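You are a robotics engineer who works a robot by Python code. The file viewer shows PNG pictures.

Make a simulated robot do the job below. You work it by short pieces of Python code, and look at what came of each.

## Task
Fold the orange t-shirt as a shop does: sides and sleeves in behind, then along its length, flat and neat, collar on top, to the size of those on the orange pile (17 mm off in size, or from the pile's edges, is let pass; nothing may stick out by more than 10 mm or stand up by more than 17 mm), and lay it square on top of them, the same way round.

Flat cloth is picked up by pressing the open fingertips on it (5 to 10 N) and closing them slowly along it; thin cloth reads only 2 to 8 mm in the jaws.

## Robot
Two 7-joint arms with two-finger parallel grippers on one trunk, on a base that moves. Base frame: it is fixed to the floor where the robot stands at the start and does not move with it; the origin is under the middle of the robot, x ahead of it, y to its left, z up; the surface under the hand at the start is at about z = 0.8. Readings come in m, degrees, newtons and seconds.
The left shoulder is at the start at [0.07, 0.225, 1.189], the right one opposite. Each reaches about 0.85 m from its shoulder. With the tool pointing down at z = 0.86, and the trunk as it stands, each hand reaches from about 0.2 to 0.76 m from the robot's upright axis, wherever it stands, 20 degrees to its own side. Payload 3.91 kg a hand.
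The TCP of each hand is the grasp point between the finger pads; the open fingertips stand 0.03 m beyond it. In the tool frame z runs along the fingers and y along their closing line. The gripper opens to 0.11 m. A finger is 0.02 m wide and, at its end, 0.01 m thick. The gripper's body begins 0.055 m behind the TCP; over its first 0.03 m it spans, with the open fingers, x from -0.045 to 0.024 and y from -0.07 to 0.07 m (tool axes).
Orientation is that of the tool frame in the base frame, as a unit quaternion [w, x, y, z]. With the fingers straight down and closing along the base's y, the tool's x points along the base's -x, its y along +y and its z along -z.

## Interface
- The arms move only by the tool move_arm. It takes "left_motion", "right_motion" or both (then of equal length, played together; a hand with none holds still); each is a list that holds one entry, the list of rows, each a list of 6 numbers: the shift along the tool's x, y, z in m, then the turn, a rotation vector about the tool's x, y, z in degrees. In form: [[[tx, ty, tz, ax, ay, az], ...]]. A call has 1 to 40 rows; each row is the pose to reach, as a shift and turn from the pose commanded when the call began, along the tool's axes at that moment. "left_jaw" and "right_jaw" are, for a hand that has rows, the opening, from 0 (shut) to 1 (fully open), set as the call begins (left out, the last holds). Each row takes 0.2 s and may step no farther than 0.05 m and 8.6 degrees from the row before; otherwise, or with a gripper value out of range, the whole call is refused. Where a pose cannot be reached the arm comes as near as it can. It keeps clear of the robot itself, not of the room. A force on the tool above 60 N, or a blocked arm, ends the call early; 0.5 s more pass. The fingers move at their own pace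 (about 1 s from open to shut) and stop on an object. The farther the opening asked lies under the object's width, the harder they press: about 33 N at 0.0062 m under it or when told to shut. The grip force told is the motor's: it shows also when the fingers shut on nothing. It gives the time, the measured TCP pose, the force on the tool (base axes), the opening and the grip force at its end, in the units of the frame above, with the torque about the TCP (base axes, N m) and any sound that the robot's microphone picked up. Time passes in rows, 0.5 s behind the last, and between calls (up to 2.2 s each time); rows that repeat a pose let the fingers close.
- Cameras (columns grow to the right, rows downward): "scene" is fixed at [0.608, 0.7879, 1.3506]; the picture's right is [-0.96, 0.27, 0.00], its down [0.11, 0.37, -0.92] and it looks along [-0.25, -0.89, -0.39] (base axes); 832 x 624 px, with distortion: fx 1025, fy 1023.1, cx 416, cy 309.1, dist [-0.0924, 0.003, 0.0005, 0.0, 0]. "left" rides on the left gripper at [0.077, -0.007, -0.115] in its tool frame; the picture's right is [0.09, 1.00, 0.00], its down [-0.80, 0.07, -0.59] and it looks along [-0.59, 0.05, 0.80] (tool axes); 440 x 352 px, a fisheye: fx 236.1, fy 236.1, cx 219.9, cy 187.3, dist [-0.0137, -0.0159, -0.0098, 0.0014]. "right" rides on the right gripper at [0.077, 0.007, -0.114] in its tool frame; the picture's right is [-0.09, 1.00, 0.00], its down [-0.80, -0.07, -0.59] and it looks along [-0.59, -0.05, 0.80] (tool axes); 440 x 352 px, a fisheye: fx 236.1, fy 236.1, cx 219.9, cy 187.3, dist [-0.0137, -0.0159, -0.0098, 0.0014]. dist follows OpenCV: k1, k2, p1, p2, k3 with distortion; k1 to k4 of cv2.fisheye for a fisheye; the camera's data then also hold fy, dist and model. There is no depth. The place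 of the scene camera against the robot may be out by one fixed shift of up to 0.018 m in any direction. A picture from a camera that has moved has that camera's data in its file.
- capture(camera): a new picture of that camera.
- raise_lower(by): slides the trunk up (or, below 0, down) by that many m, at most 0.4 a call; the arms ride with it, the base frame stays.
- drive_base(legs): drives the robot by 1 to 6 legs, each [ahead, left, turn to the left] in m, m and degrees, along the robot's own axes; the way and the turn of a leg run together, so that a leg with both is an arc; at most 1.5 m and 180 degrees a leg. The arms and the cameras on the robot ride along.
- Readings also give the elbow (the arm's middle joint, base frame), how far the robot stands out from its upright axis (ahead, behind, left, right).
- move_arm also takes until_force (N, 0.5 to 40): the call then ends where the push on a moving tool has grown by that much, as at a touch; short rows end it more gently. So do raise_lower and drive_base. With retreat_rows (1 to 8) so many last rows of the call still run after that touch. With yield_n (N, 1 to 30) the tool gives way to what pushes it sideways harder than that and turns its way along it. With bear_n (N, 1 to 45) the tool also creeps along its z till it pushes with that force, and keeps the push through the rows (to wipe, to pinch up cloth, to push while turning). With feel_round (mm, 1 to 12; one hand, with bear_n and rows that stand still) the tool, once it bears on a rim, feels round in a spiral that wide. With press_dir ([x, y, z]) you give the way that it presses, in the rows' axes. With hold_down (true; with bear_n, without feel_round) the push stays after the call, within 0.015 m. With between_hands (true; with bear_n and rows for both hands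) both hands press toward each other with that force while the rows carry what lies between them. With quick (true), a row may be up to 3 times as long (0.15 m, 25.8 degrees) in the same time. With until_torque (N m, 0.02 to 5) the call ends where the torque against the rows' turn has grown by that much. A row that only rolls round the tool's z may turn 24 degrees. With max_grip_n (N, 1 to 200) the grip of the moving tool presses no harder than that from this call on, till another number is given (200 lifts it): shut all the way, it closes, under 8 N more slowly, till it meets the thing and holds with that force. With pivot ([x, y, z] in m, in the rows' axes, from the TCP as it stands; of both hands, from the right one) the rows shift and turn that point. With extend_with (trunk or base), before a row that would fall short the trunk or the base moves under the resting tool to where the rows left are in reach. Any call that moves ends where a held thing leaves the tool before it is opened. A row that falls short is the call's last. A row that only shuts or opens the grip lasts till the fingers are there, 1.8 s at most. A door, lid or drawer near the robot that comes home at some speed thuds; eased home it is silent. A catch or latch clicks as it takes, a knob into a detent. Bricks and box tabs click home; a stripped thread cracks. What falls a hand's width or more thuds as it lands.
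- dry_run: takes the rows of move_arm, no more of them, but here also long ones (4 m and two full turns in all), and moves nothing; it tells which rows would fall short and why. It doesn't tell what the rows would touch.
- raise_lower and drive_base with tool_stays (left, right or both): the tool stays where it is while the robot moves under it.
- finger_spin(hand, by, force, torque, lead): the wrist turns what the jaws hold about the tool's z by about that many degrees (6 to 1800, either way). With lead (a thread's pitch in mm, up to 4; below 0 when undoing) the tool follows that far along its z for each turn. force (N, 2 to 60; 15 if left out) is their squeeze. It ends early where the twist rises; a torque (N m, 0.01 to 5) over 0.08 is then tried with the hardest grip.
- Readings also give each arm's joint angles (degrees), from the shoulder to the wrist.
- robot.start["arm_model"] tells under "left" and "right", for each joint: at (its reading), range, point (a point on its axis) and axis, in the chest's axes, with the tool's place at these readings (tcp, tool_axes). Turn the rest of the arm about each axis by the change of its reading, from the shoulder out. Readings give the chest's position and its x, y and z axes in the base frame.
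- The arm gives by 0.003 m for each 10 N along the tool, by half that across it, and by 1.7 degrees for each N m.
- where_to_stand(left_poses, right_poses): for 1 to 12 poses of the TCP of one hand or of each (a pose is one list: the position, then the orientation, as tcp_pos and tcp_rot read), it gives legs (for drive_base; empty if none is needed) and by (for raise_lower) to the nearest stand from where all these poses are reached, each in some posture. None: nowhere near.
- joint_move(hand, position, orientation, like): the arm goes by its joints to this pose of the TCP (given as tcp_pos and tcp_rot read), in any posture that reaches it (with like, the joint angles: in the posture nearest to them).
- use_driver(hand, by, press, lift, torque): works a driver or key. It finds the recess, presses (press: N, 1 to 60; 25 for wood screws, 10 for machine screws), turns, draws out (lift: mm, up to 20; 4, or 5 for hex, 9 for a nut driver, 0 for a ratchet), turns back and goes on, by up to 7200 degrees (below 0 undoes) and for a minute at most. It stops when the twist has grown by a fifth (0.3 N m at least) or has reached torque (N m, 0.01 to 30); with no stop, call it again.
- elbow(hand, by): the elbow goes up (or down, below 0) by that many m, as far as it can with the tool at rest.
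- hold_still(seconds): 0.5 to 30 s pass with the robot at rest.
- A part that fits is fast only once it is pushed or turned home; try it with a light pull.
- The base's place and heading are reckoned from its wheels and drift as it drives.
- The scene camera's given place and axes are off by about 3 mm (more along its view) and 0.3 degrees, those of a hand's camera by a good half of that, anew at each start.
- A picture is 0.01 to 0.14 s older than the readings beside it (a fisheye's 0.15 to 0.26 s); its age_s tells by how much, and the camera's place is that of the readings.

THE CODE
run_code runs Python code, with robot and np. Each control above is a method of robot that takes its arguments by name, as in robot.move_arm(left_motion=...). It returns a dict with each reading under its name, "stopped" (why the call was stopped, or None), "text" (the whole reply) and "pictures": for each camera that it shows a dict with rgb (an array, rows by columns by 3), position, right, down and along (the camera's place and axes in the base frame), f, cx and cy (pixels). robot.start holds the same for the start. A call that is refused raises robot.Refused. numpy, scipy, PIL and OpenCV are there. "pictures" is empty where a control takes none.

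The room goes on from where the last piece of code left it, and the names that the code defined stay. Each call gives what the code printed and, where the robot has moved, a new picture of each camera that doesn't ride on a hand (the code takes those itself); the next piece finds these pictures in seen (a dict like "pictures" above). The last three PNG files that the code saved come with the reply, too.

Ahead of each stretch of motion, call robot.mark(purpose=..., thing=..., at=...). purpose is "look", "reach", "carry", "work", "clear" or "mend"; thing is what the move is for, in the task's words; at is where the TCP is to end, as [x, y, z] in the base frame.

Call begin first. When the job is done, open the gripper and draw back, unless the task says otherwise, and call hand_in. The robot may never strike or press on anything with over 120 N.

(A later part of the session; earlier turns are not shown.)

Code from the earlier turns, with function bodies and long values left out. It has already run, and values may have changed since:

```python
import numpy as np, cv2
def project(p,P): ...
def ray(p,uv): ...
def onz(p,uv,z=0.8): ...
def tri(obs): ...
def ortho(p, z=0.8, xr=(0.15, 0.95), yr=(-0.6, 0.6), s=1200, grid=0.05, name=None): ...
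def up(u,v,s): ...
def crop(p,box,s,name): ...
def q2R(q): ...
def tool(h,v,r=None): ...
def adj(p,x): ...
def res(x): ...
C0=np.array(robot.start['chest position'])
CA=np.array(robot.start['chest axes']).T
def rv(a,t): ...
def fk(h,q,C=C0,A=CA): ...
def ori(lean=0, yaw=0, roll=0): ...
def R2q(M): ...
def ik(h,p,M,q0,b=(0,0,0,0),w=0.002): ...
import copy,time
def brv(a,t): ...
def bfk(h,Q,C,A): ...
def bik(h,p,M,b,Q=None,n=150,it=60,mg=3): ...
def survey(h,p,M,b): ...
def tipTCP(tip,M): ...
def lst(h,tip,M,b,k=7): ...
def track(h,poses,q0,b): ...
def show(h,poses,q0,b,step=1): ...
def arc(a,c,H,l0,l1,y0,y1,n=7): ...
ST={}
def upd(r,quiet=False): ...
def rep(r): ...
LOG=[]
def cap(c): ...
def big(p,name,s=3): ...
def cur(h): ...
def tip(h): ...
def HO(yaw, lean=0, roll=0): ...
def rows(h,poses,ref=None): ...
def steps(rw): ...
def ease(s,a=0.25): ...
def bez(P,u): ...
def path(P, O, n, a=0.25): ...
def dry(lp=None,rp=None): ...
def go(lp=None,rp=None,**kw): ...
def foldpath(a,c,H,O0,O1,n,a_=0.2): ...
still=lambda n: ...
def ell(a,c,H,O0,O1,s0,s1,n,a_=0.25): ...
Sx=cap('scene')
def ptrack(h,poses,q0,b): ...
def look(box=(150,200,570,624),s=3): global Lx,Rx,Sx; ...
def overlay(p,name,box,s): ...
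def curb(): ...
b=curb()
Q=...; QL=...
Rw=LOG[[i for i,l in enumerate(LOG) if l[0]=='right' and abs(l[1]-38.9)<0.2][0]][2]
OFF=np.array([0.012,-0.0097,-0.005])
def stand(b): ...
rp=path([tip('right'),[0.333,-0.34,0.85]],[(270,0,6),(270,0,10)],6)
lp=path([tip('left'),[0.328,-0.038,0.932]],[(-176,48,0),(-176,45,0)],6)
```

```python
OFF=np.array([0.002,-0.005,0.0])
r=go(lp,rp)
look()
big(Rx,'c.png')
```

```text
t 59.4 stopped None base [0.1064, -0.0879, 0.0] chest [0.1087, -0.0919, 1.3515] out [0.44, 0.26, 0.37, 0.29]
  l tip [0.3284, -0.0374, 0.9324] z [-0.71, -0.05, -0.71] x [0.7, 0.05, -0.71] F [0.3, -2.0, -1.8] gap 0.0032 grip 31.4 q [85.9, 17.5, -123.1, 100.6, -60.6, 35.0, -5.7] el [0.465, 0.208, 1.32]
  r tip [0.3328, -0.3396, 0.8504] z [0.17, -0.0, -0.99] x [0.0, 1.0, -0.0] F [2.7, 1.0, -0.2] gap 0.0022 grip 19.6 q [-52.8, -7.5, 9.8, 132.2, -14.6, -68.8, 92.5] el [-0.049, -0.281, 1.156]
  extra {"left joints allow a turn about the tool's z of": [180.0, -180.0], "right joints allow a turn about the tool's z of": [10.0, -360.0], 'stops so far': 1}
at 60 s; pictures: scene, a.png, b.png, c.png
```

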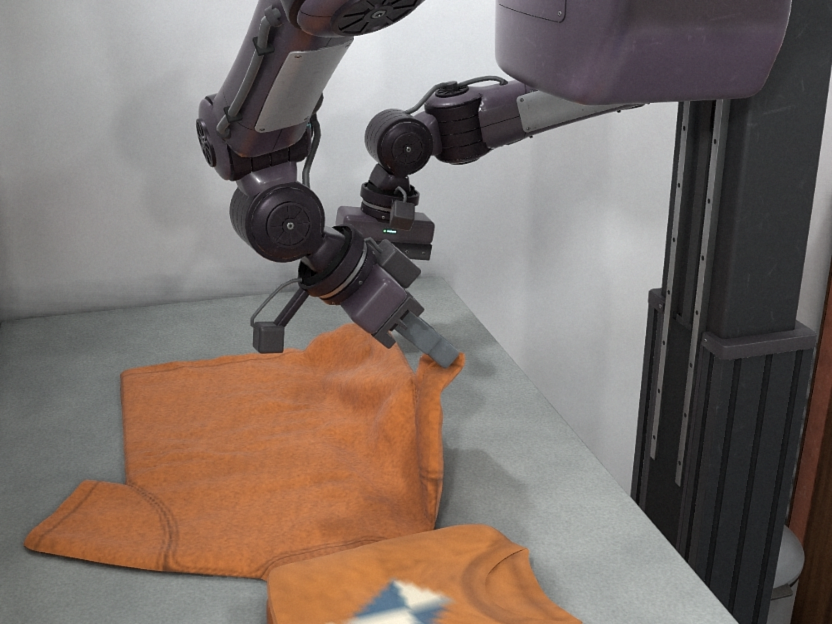

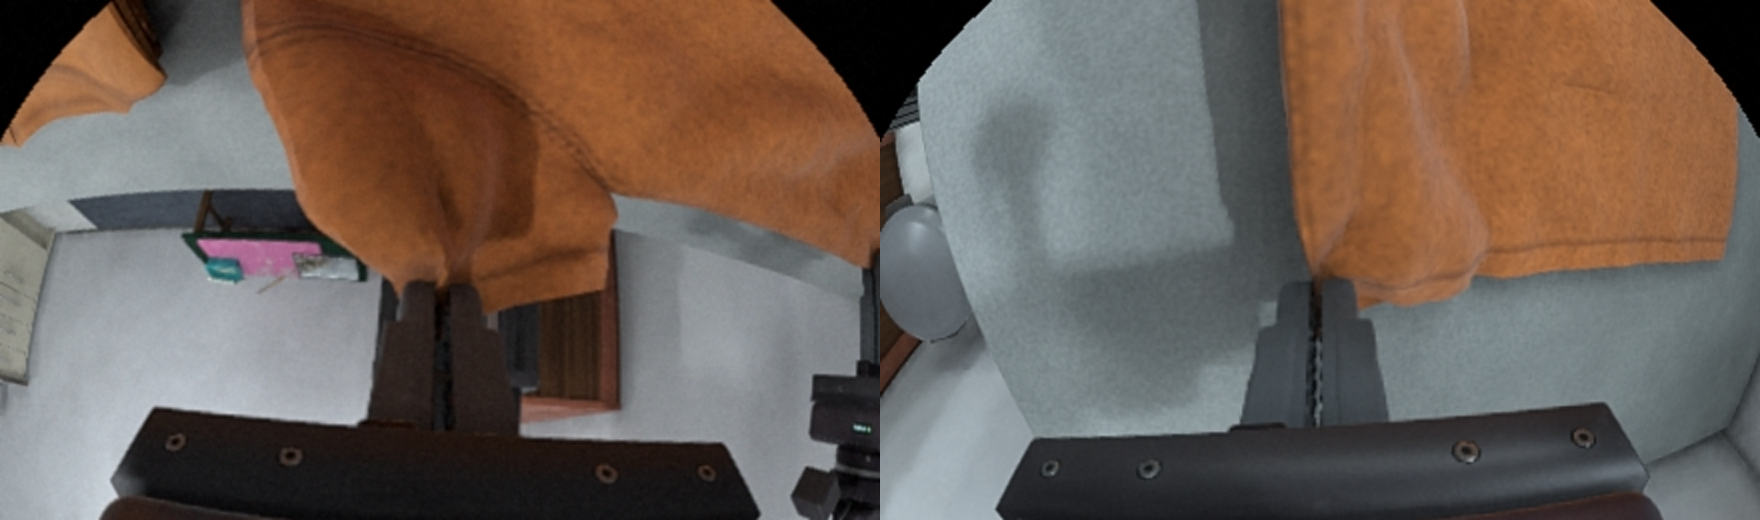

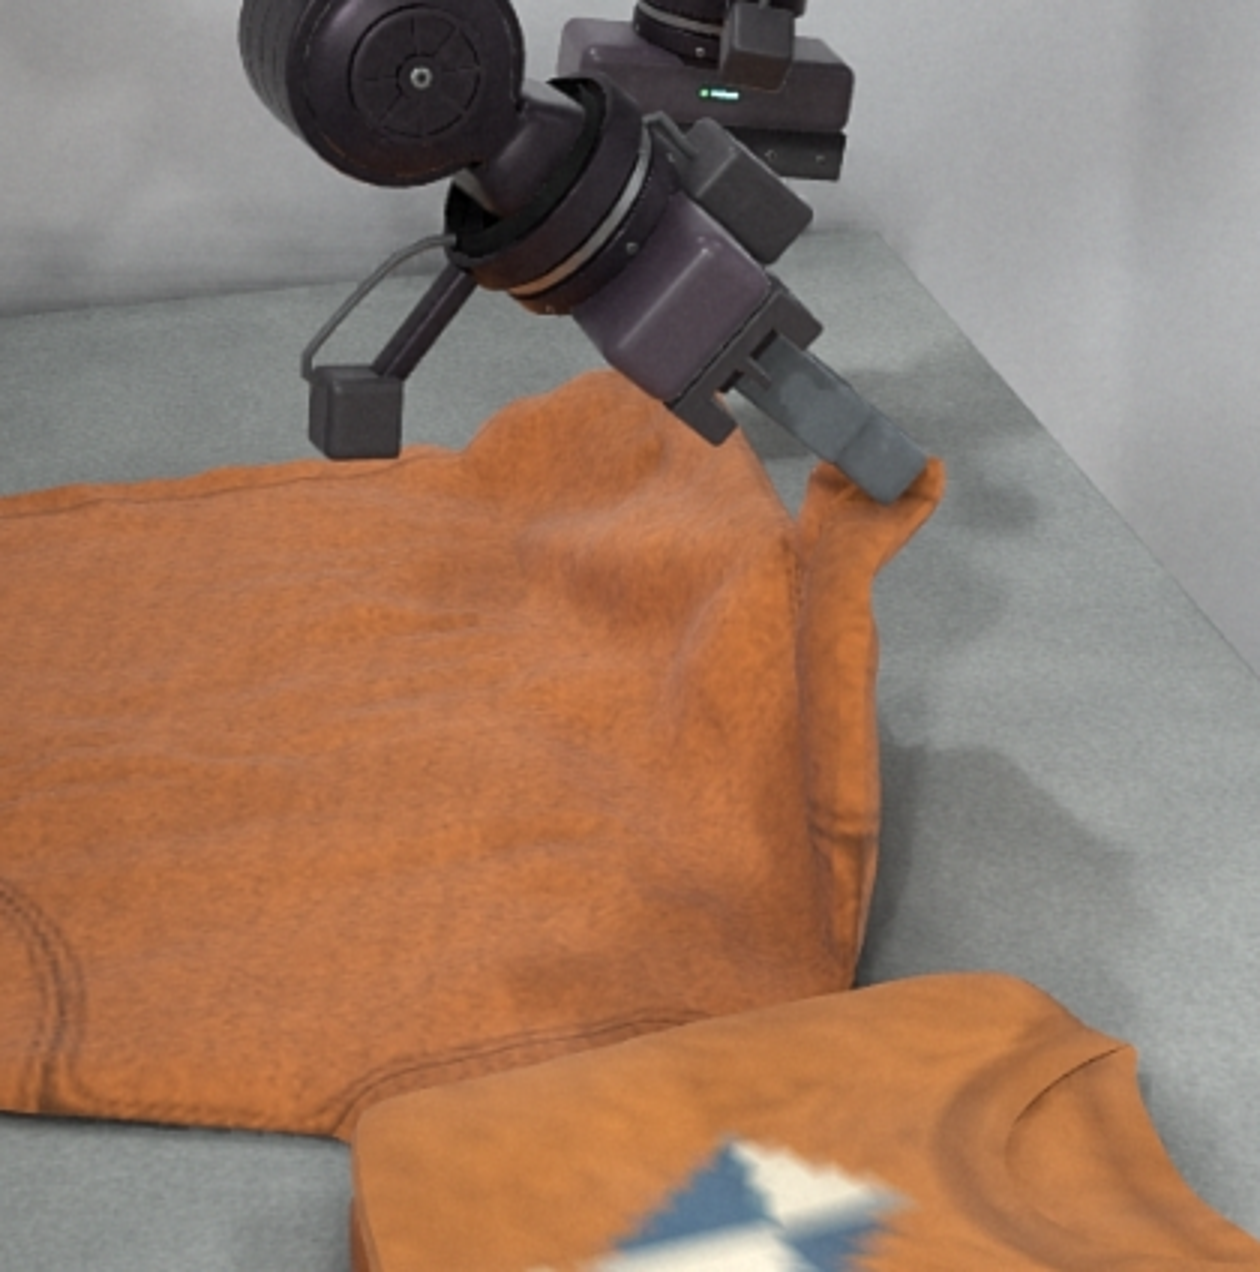

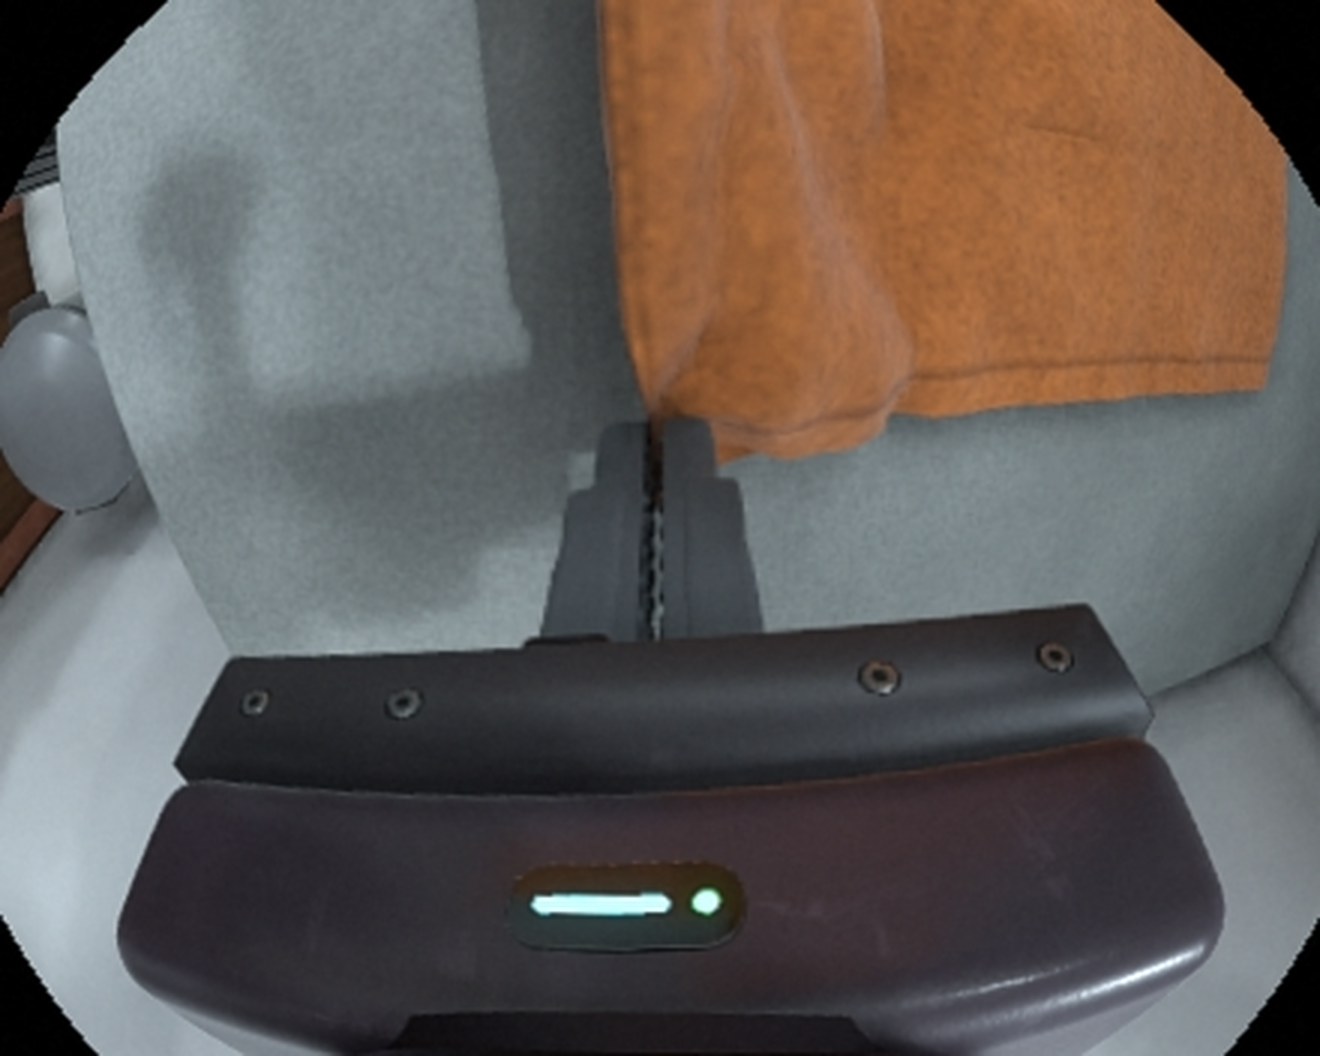

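```python
def circ(cx,y0,y1,rx,rz,a0,a1,O0,O1,n,z0=0.805,a_=0.25):
    out=[]
    for s in np.arange(1,n+1)/n:
        s=float(ease(s,a_));a=np.radians(a0+(a1-a0)*s)
        out.append((np.array([cx+rx*np.cos(a),y0+(y1-y0)*s,z0+rz*np.sin(a)]),HO(*(np.array(O0)*(1-s)+np.array(O1)*s))))
    return out
rp=path([tip('right'),[0.32,-0.34,0.835],[0.3185,-0.34,0.812]],[(270,0,10),(270,0,10)],6)
lp=path([tip('left'),[0.30,-0.038,0.91]],[(-176,45,0),(-176,35,0)],6)
rp2=circ(0.385,-0.34,-0.34,0.066,0.066,174,88,(270,0,10),(270,0,0),10)
lp2=path([[0.30,-0.038,0.91],[0.33,-0.038,0.945],[0.375,-0.036,0.94]],[(-176,35,0),(-180,48,0)],10)
dry(lp+lp2,rp+rp2)
r=go(lp+lp2,rp+rp2)
look()
big(Rx,'c.png')
```

```text
steps L (np.float64(0.012), np.float64(2.2))
steps R (np.float64(0.014), np.float64(1.3))
every row is in reach
t 64.0 stopped None base [0.1064, -0.0879, 0.0] chest [0.1095, -0.0922, 1.3516] out [0.49, 0.26, 0.33, 0.29]
  l tip [0.3757, -0.0371, 0.9406] z [-0.74, 0.0, -0.67] x [0.67, 0.01, -0.74] F [0.0, -0.6, -0.6] gap 0.0032 grip 31.3 q [88.2, 9.8, -125.8, 87.5, -66.6, 46.2, -16.8] el [0.474, 0.168, 1.331]
  r tip [0.3868, -0.341, 0.8705] z [0.0, 0.0, -1.0] x [-0.0, 1.0, 0.0] F [-0.2, 2.0, -2.3] gap 0.0022 grip 19.7 q [-33.3, -7.5, 9.8, 127.1, -12.9, -92.8, 90.6] el [0.029, -0.281, 1.092]
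  extra {"left joints allow a turn about the tool's z of": [170.0, -190.0], "right joints allow a turn about the tool's z of": [130.0, -10.0], 'stops so far': 1}
at 64 s; pictures: scene, a.png, b.png, c.png
```

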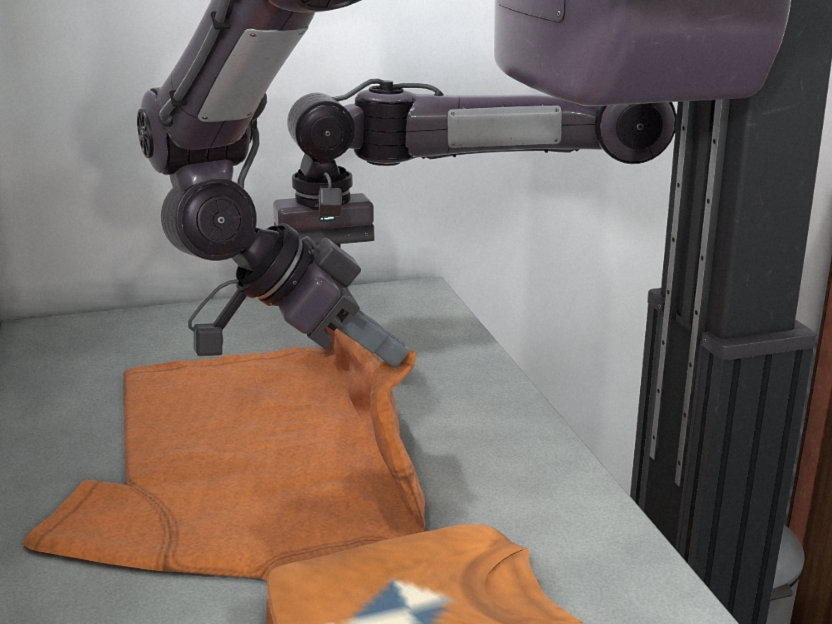

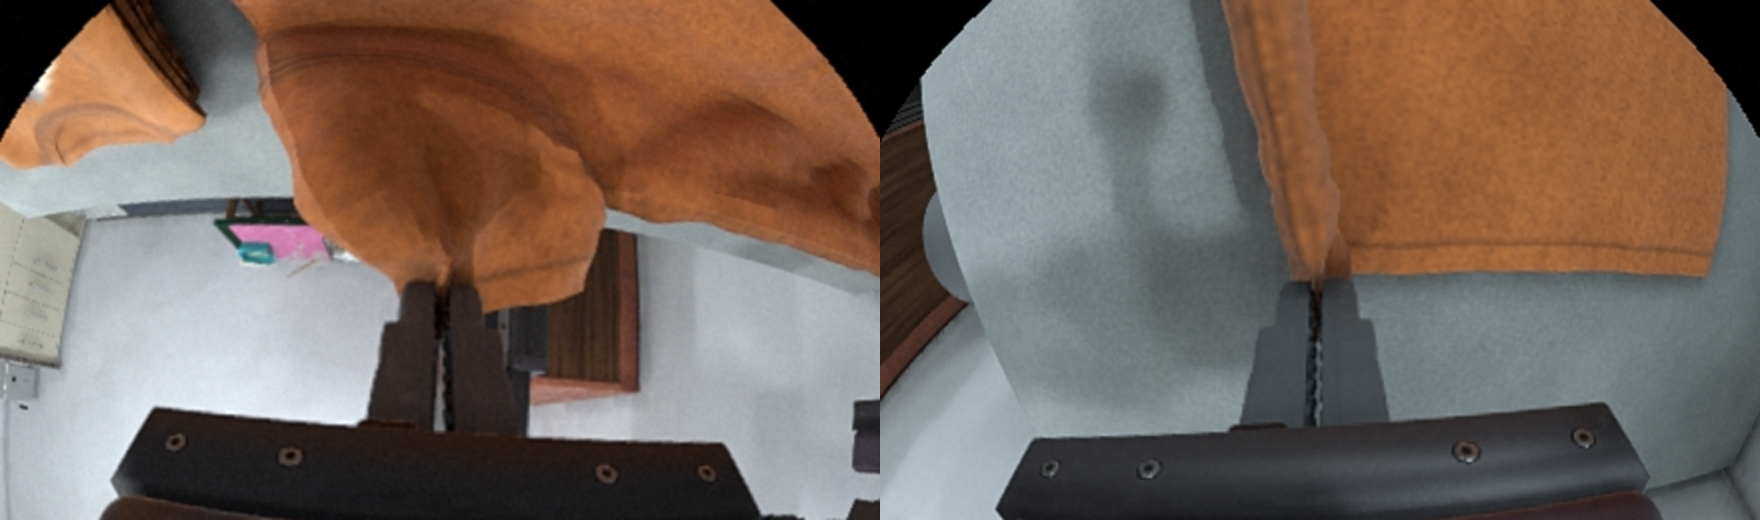

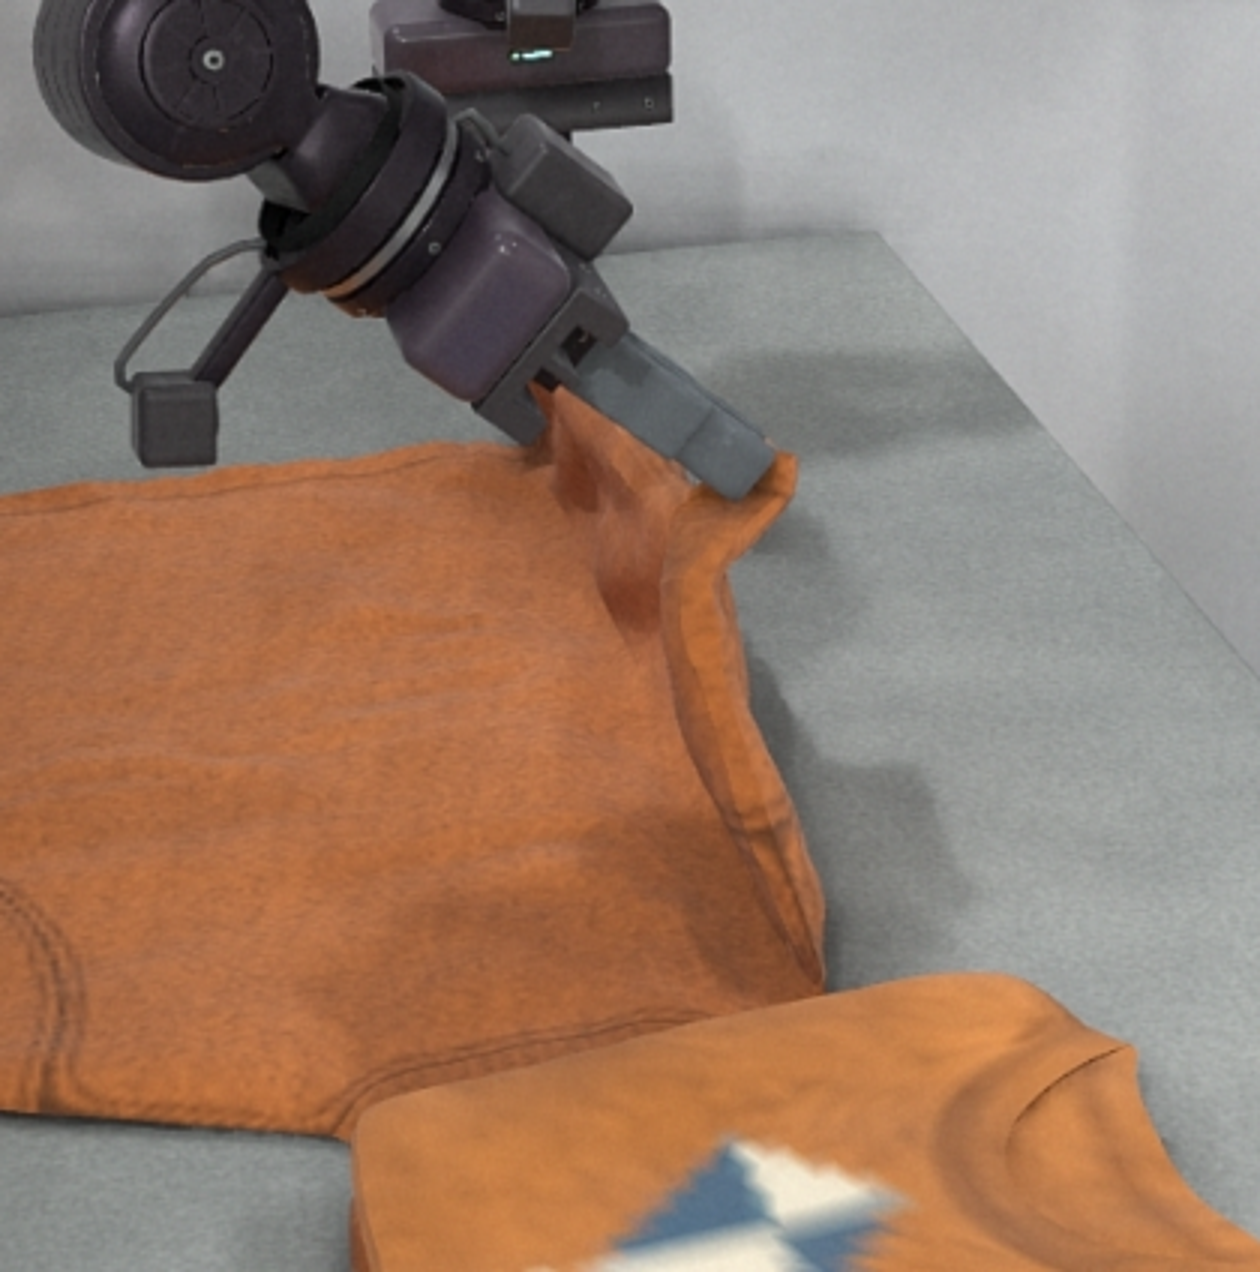

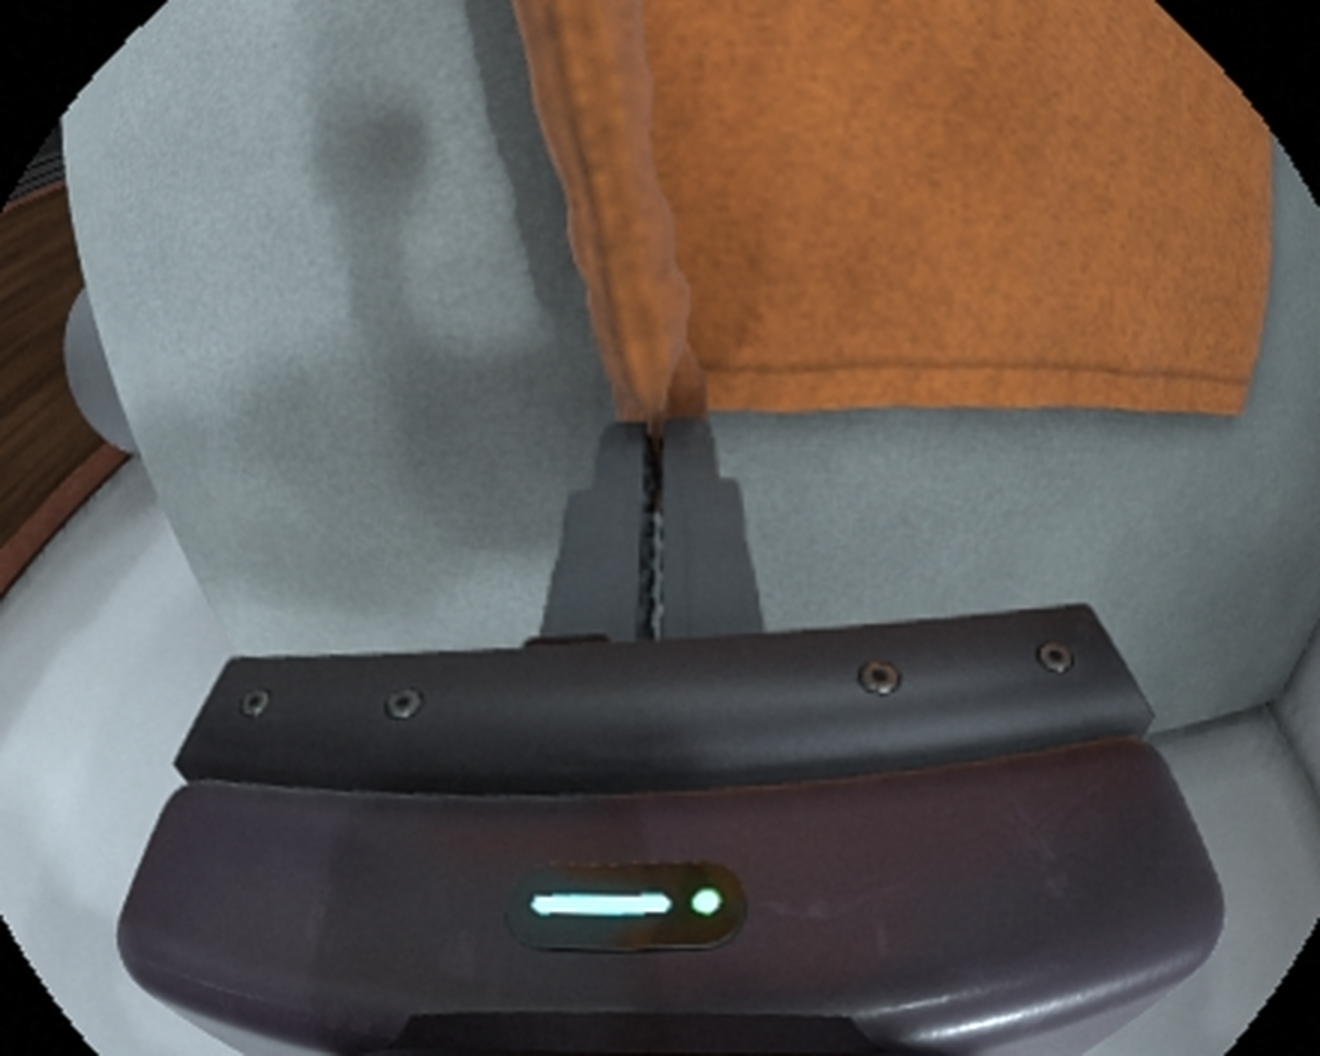

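```python
rp=path([tip('right'),[0.412,-0.342,0.858],[0.426,-0.343,0.83]],[(270,0,0),(270,0,-18)],9)
lp=path([tip('left'),[0.405,-0.037,0.922],[0.432,-0.036,0.888]],[(-180,48,0),(-190,50,0)],9)
dry(lp,rp)
r=go(lp,rp)
look()
def ov(name='c.png',z=0.809,xr=(0.3,0.76),yr=(-0.42,0.12),s=2000): ortho(Sx,z=z,xr=xr,yr=yr,s=s,name=name)
ov()
```

```text
steps L (np.float64(0.012), np.float64(1.5))
steps R (np.float64(0.01), np.float64(2.7))
every row is in reach
t 66.5 stopped None base [0.1064, -0.0879, 0.0] chest [0.1103, -0.0929, 1.3521] out [0.55, 0.26, 0.29, 0.3]
  l tip [0.4321, -0.0372, 0.887] z [-0.75, 0.14, -0.64] x [0.63, -0.11, -0.77] F [0.8, -0.4, -0.4] gap 0.0032 grip 30.8 q [80.6, -13.7, -145.5, 53.1, -73.9, 64.4, -44.4] el [0.458, 0.051, 1.289]
  r tip [0.4261, -0.3429, 0.8301] z [-0.31, -0.0, -0.95] x [-0.0, 1.0, -0.0] F [-0.6, 0.9, 1.0] gap 0.0022 grip 19.8 q [-12.0, -2.5, 7.5, 103.1, -10.3, -108.9, 92.6] el [0.133, -0.306, 1.055]
  extra {"left joints allow a turn about the tool's z of": [130.0, -220.0], "right joints allow a turn about the tool's z of": [120.0, -60.0], 'stops so far': 1}
at 67 s; pictures: scene, a.png, b.png, c.png
```

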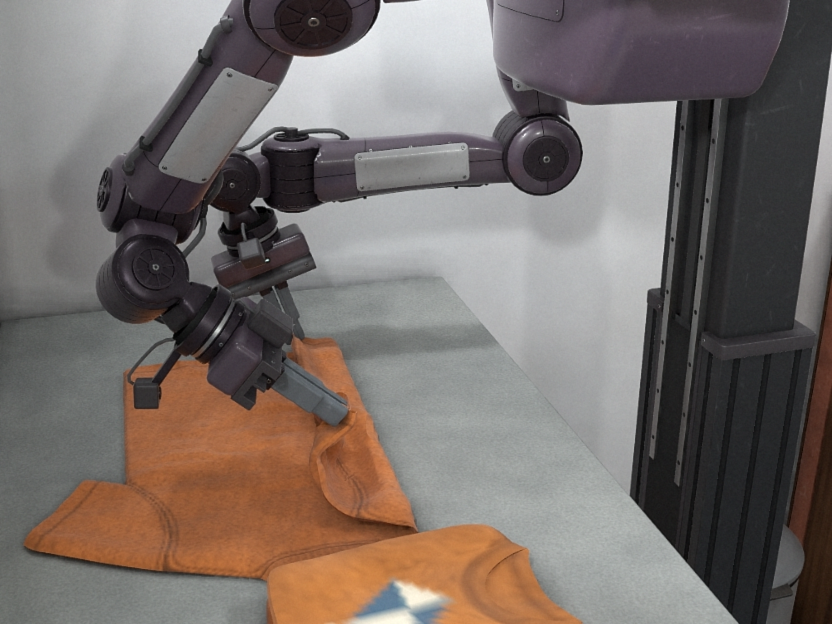

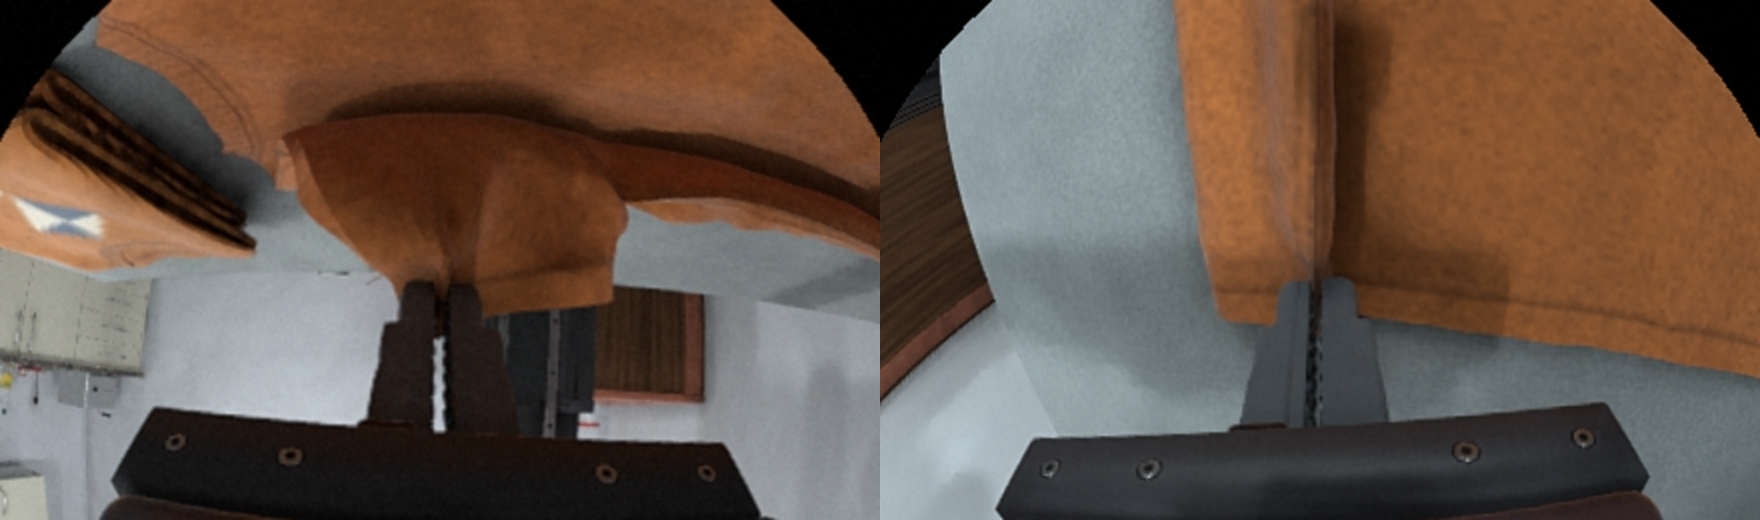

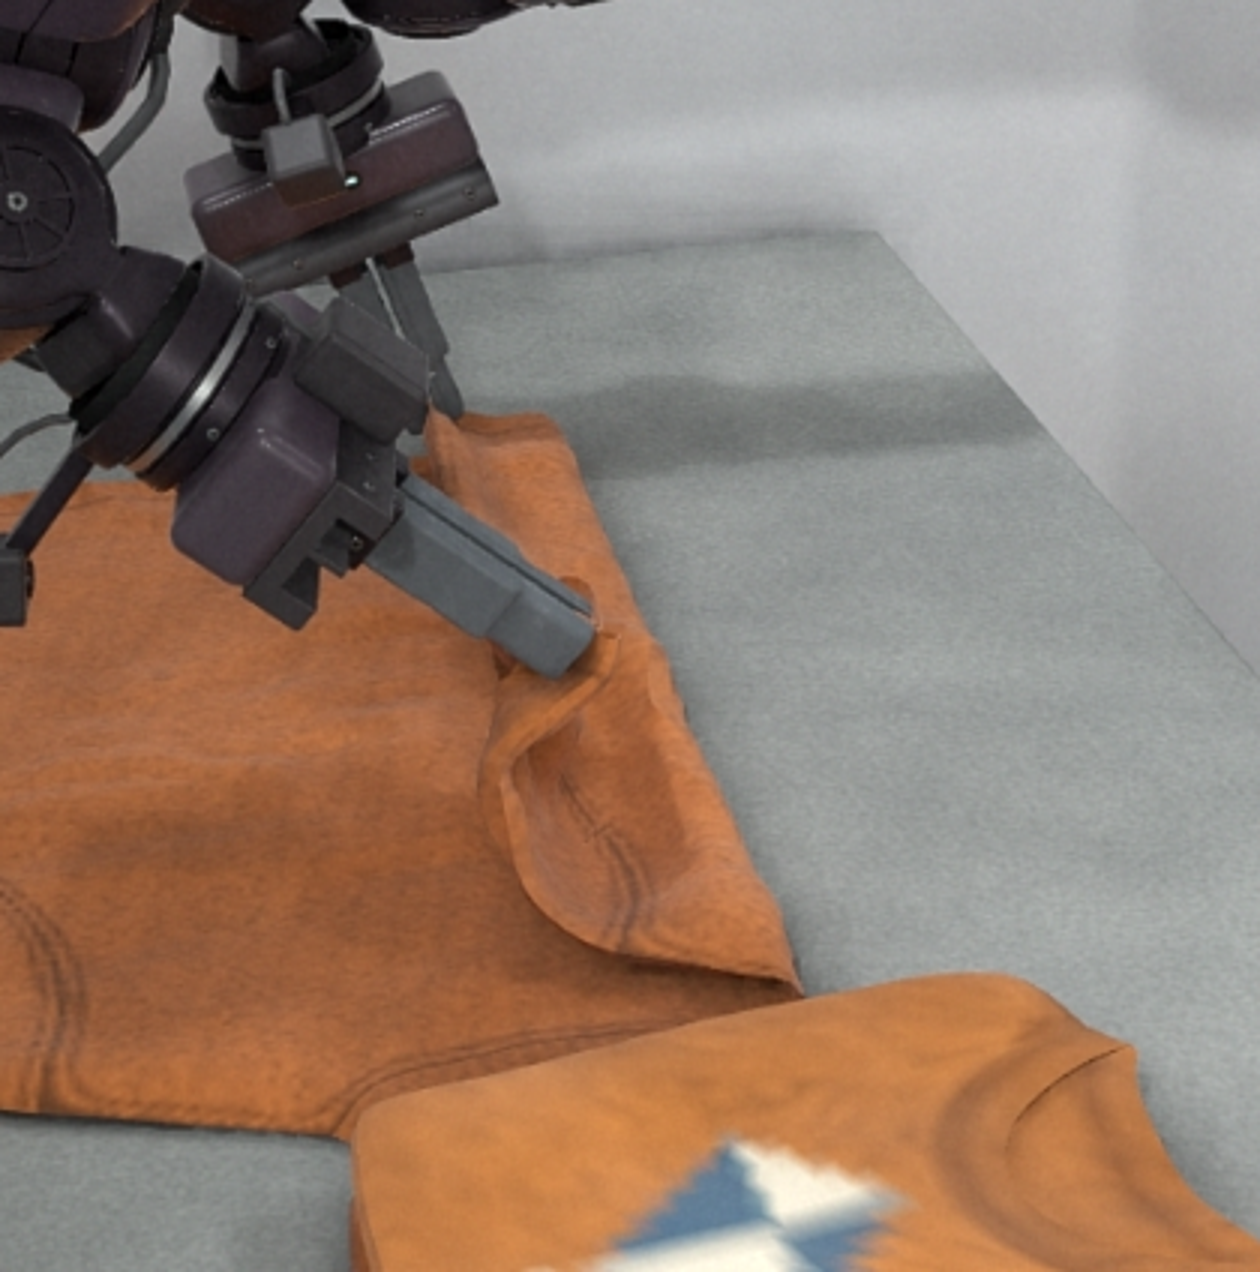

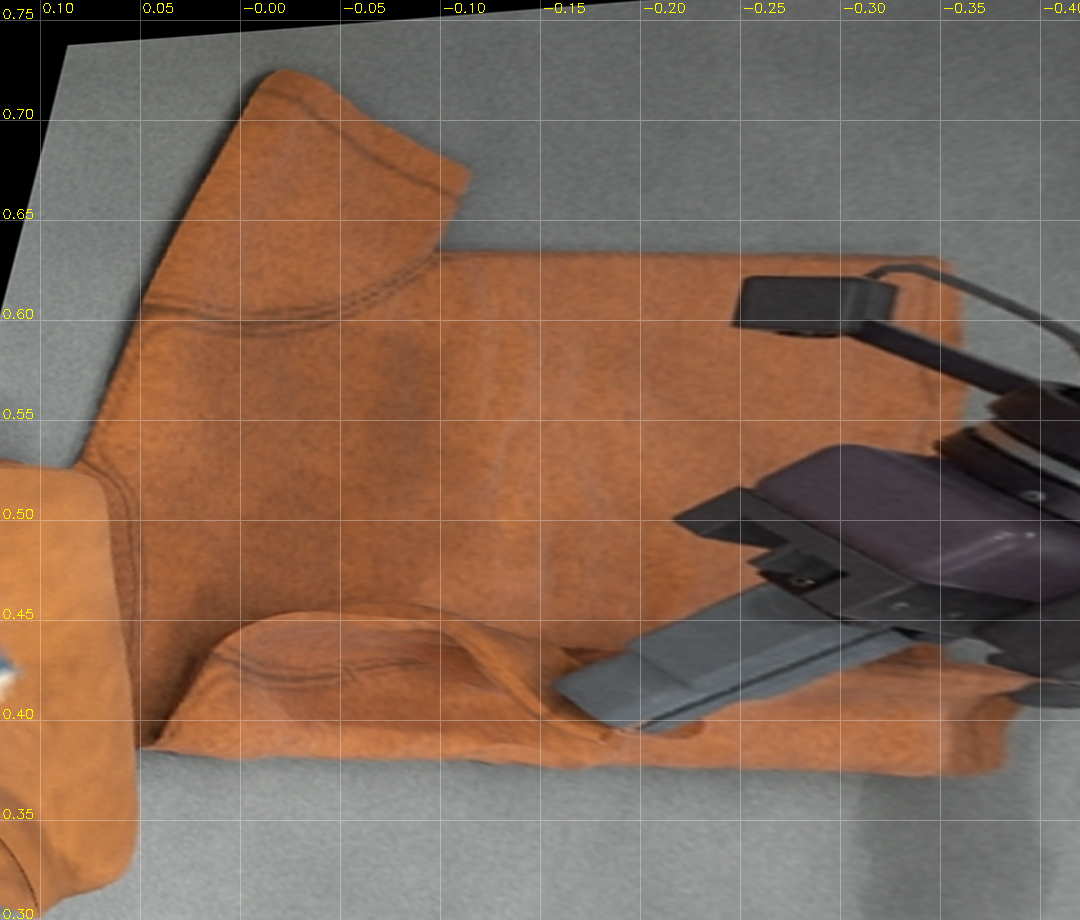

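```python
robot.mark(purpose='work',thing='lay the near flap of the orange t-shirt down',at=[0.45,-0.344,0.845])
rp=path([tip('right'),[0.443,-0.344,0.817]],[(270,0,-18),(270,0,-20)],7)
lp=path([tip('left'),[0.482,-0.04,0.848]],[(-190,50,0),(-192,26,0)],7)
dry(lp,rp)
r=go(lp,rp)
t0=tip('right')
rp=[(t0,HO(270,0,-20))]*2+path([t0,[0.455,-0.344,0.815],[0.475,-0.344,0.811],[0.492,-0.344,0.812]],[(270,0,-20),(270,0,-2)],6)+path([[0.492,-0.344,0.812],[0.50,-0.344,0.85],[0.47,-0.30,0.88]],[(270,0,-2),(285,0,3)],5)
dry(None,rp)
r=go(None,rp,right_jaw=0.2)
look();ov()
```

```text
steps L (np.float64(0.01), np.float64(4.6))
steps R (np.float64(0.004), np.float64(0.4))
every row is in reach
t 68.6 stopped None base [0.1064, -0.0879, 0.0] chest [0.1107, -0.0924, 1.3513] out [0.54, 0.26, 0.29, 0.3]
  l tip [0.4819, -0.0398, 0.8482] z [-0.43, 0.09, -0.9] x [0.88, -0.19, -0.44] F [-0.4, -0.6, 0.7] gap 0.0032 grip 31.7 q [81.8, 1.2, -128.0, 69.0, -65.1, 27.1, -33.5] el [0.471, 0.124, 1.296]
  r tip [0.4432, -0.3444, 0.8176] z [-0.34, 0.0, -0.94] x [0.0, 1.0, 0.0] F [-0.5, 0.9, 0.0] gap 0.0022 grip 19.8 q [-7.4, -1.7, 7.3, 96.7, -9.8, -108.9, 92.6] el [0.157, -0.311, 1.051]
  extra {"left joints allow a turn about the tool's z of": [150.0, -210.0], "right joints allow a turn about the tool's z of": [120.0, -70.0], 'stops so far': 1}
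steps R (np.float64(0.027), np.float64(4.2))
every row is in reach
t 71.9 stopped None base [0.1064, -0.0879, 0.0] chest [0.1102, -0.0924, 1.351] out [0.54, 0.26, 0.29, 0.28]
  l tip [0.4817, -0.0397, 0.8484] z [-0.43, 0.09, -0.9] x [0.88, -0.19, -0.44] F [0.3, -0.4, 0.6] gap 0.0032 grip 31.8 q [81.8, 1.2, -128.1, 68.9, -65.1, 27.3, -33.6] el [0.471, 0.124, 1.296]
  r tip [0.4702, -0.2999, 0.8797] z [0.04, 0.01, -1.0] x [-0.26, 0.97, -0.0] F [1.2, -0.1, -2.1] gap 0.0222 grip 0.0 q [-18.1, -4.6, 3.6, 117.9, -19.1, -97.2, 88.9] el [0.102, -0.294, 1.061]
  extra {"right joints allow a turn about the tool's z of": [140.0, -50.0], 'stops so far': 1}
at 72 s; pictures: scene, a.png, b.png, c.png
```

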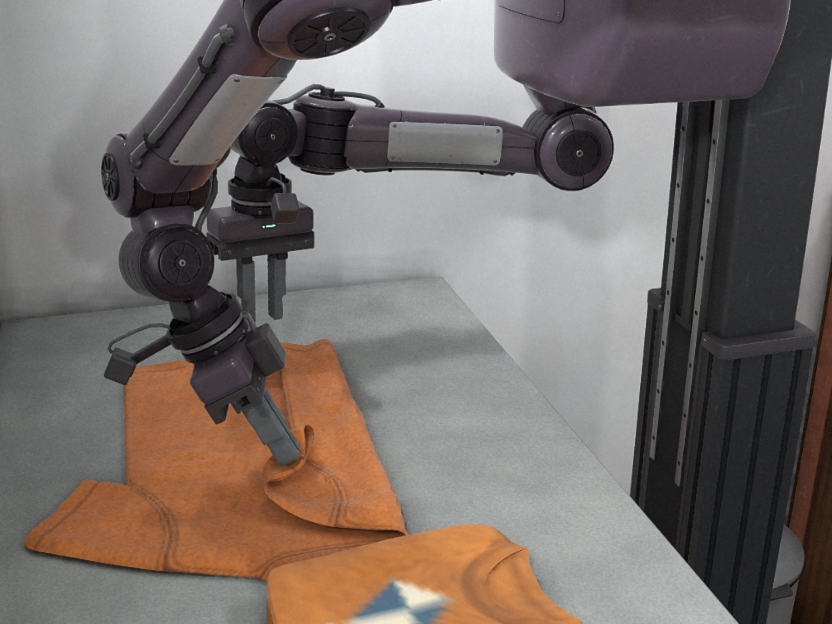

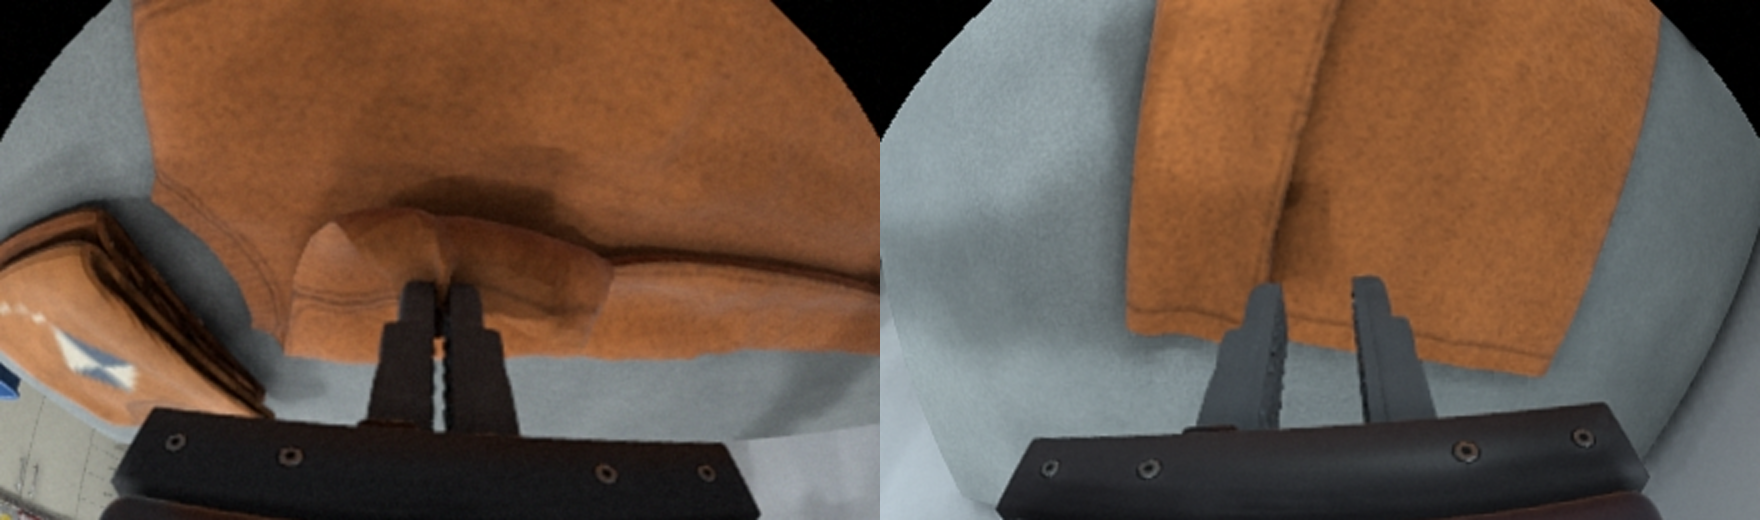

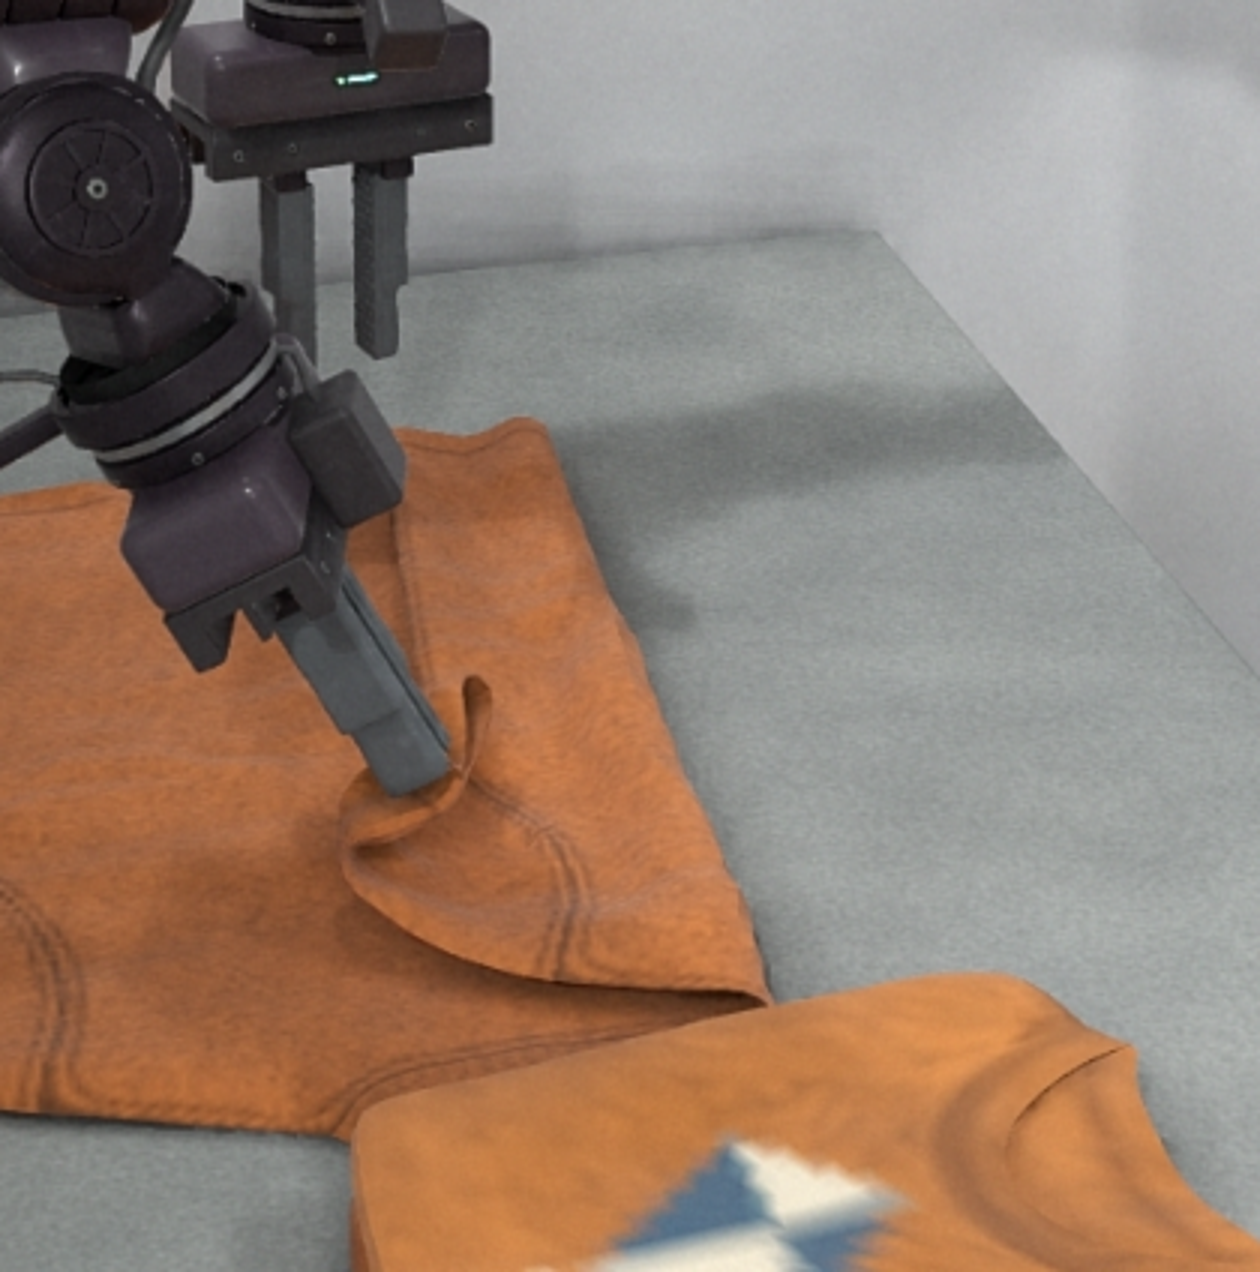

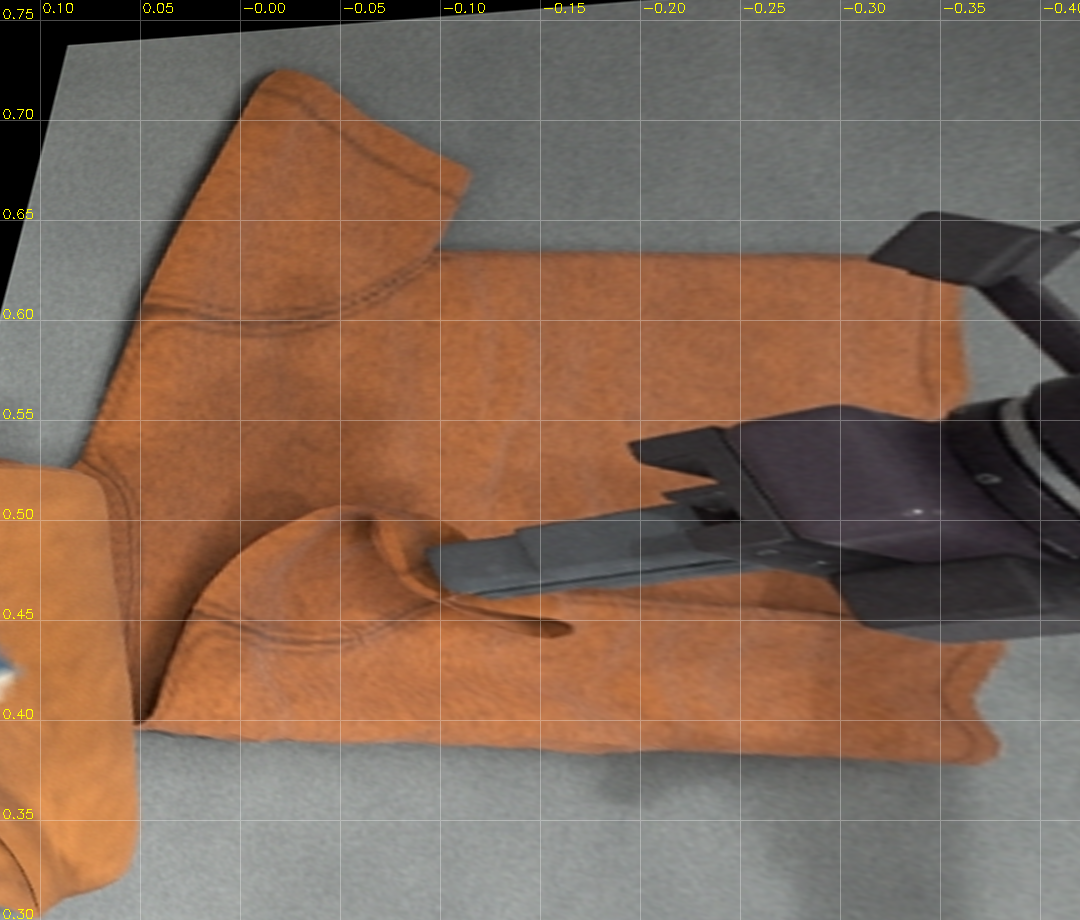

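```python
robot.mark(purpose='reach',thing='near fold at the shoulder of the orange t-shirt',at=[0.41,-0.012,0.86])
rp=path([tip('right'),[0.40,-0.20,0.90],[0.385,-0.02,0.90],[0.42,-0.012,0.832]],[(285,0,3),(360,20,0),(360,22,0)],22)
dry(None,rp)
b=curb()
tr=ptrack('right',rp,ST['right_joint angles'],b);C,A=stand(b)
for q,e in tr[::4]+tr[-1:]: print(q.astype(int),np.round(fk('right',q,C,A)[2][3],2),round(e,4))
```

```text
steps R (np.float64(0.025), np.float64(7.6))
every row is in reach
[-18  -4   3 118 -19 -96  88] [ 0.1  -0.3   1.06] 0.0
[-21   5  -9 121 -25 -96  91] [ 0.09 -0.34  1.06] 0.0
[-11  19 -36 121 -32 -96 102] [ 0.14 -0.4   1.07] 0.0
[  5  18 -59 113 -38 -95 109] [ 0.21 -0.39  1.06] 0.0
[ 18  12 -74 102 -38 -89 114] [ 0.28 -0.37  1.07] 0.0
[ 23  11 -79  95 -36 -83 116] [ 0.3  -0.36  1.08] 0.0
[ 23  11 -80  95 -36 -83 116] [ 0.3  -0.36  1.08] 0.0
at 72 s; pictures: scene
```

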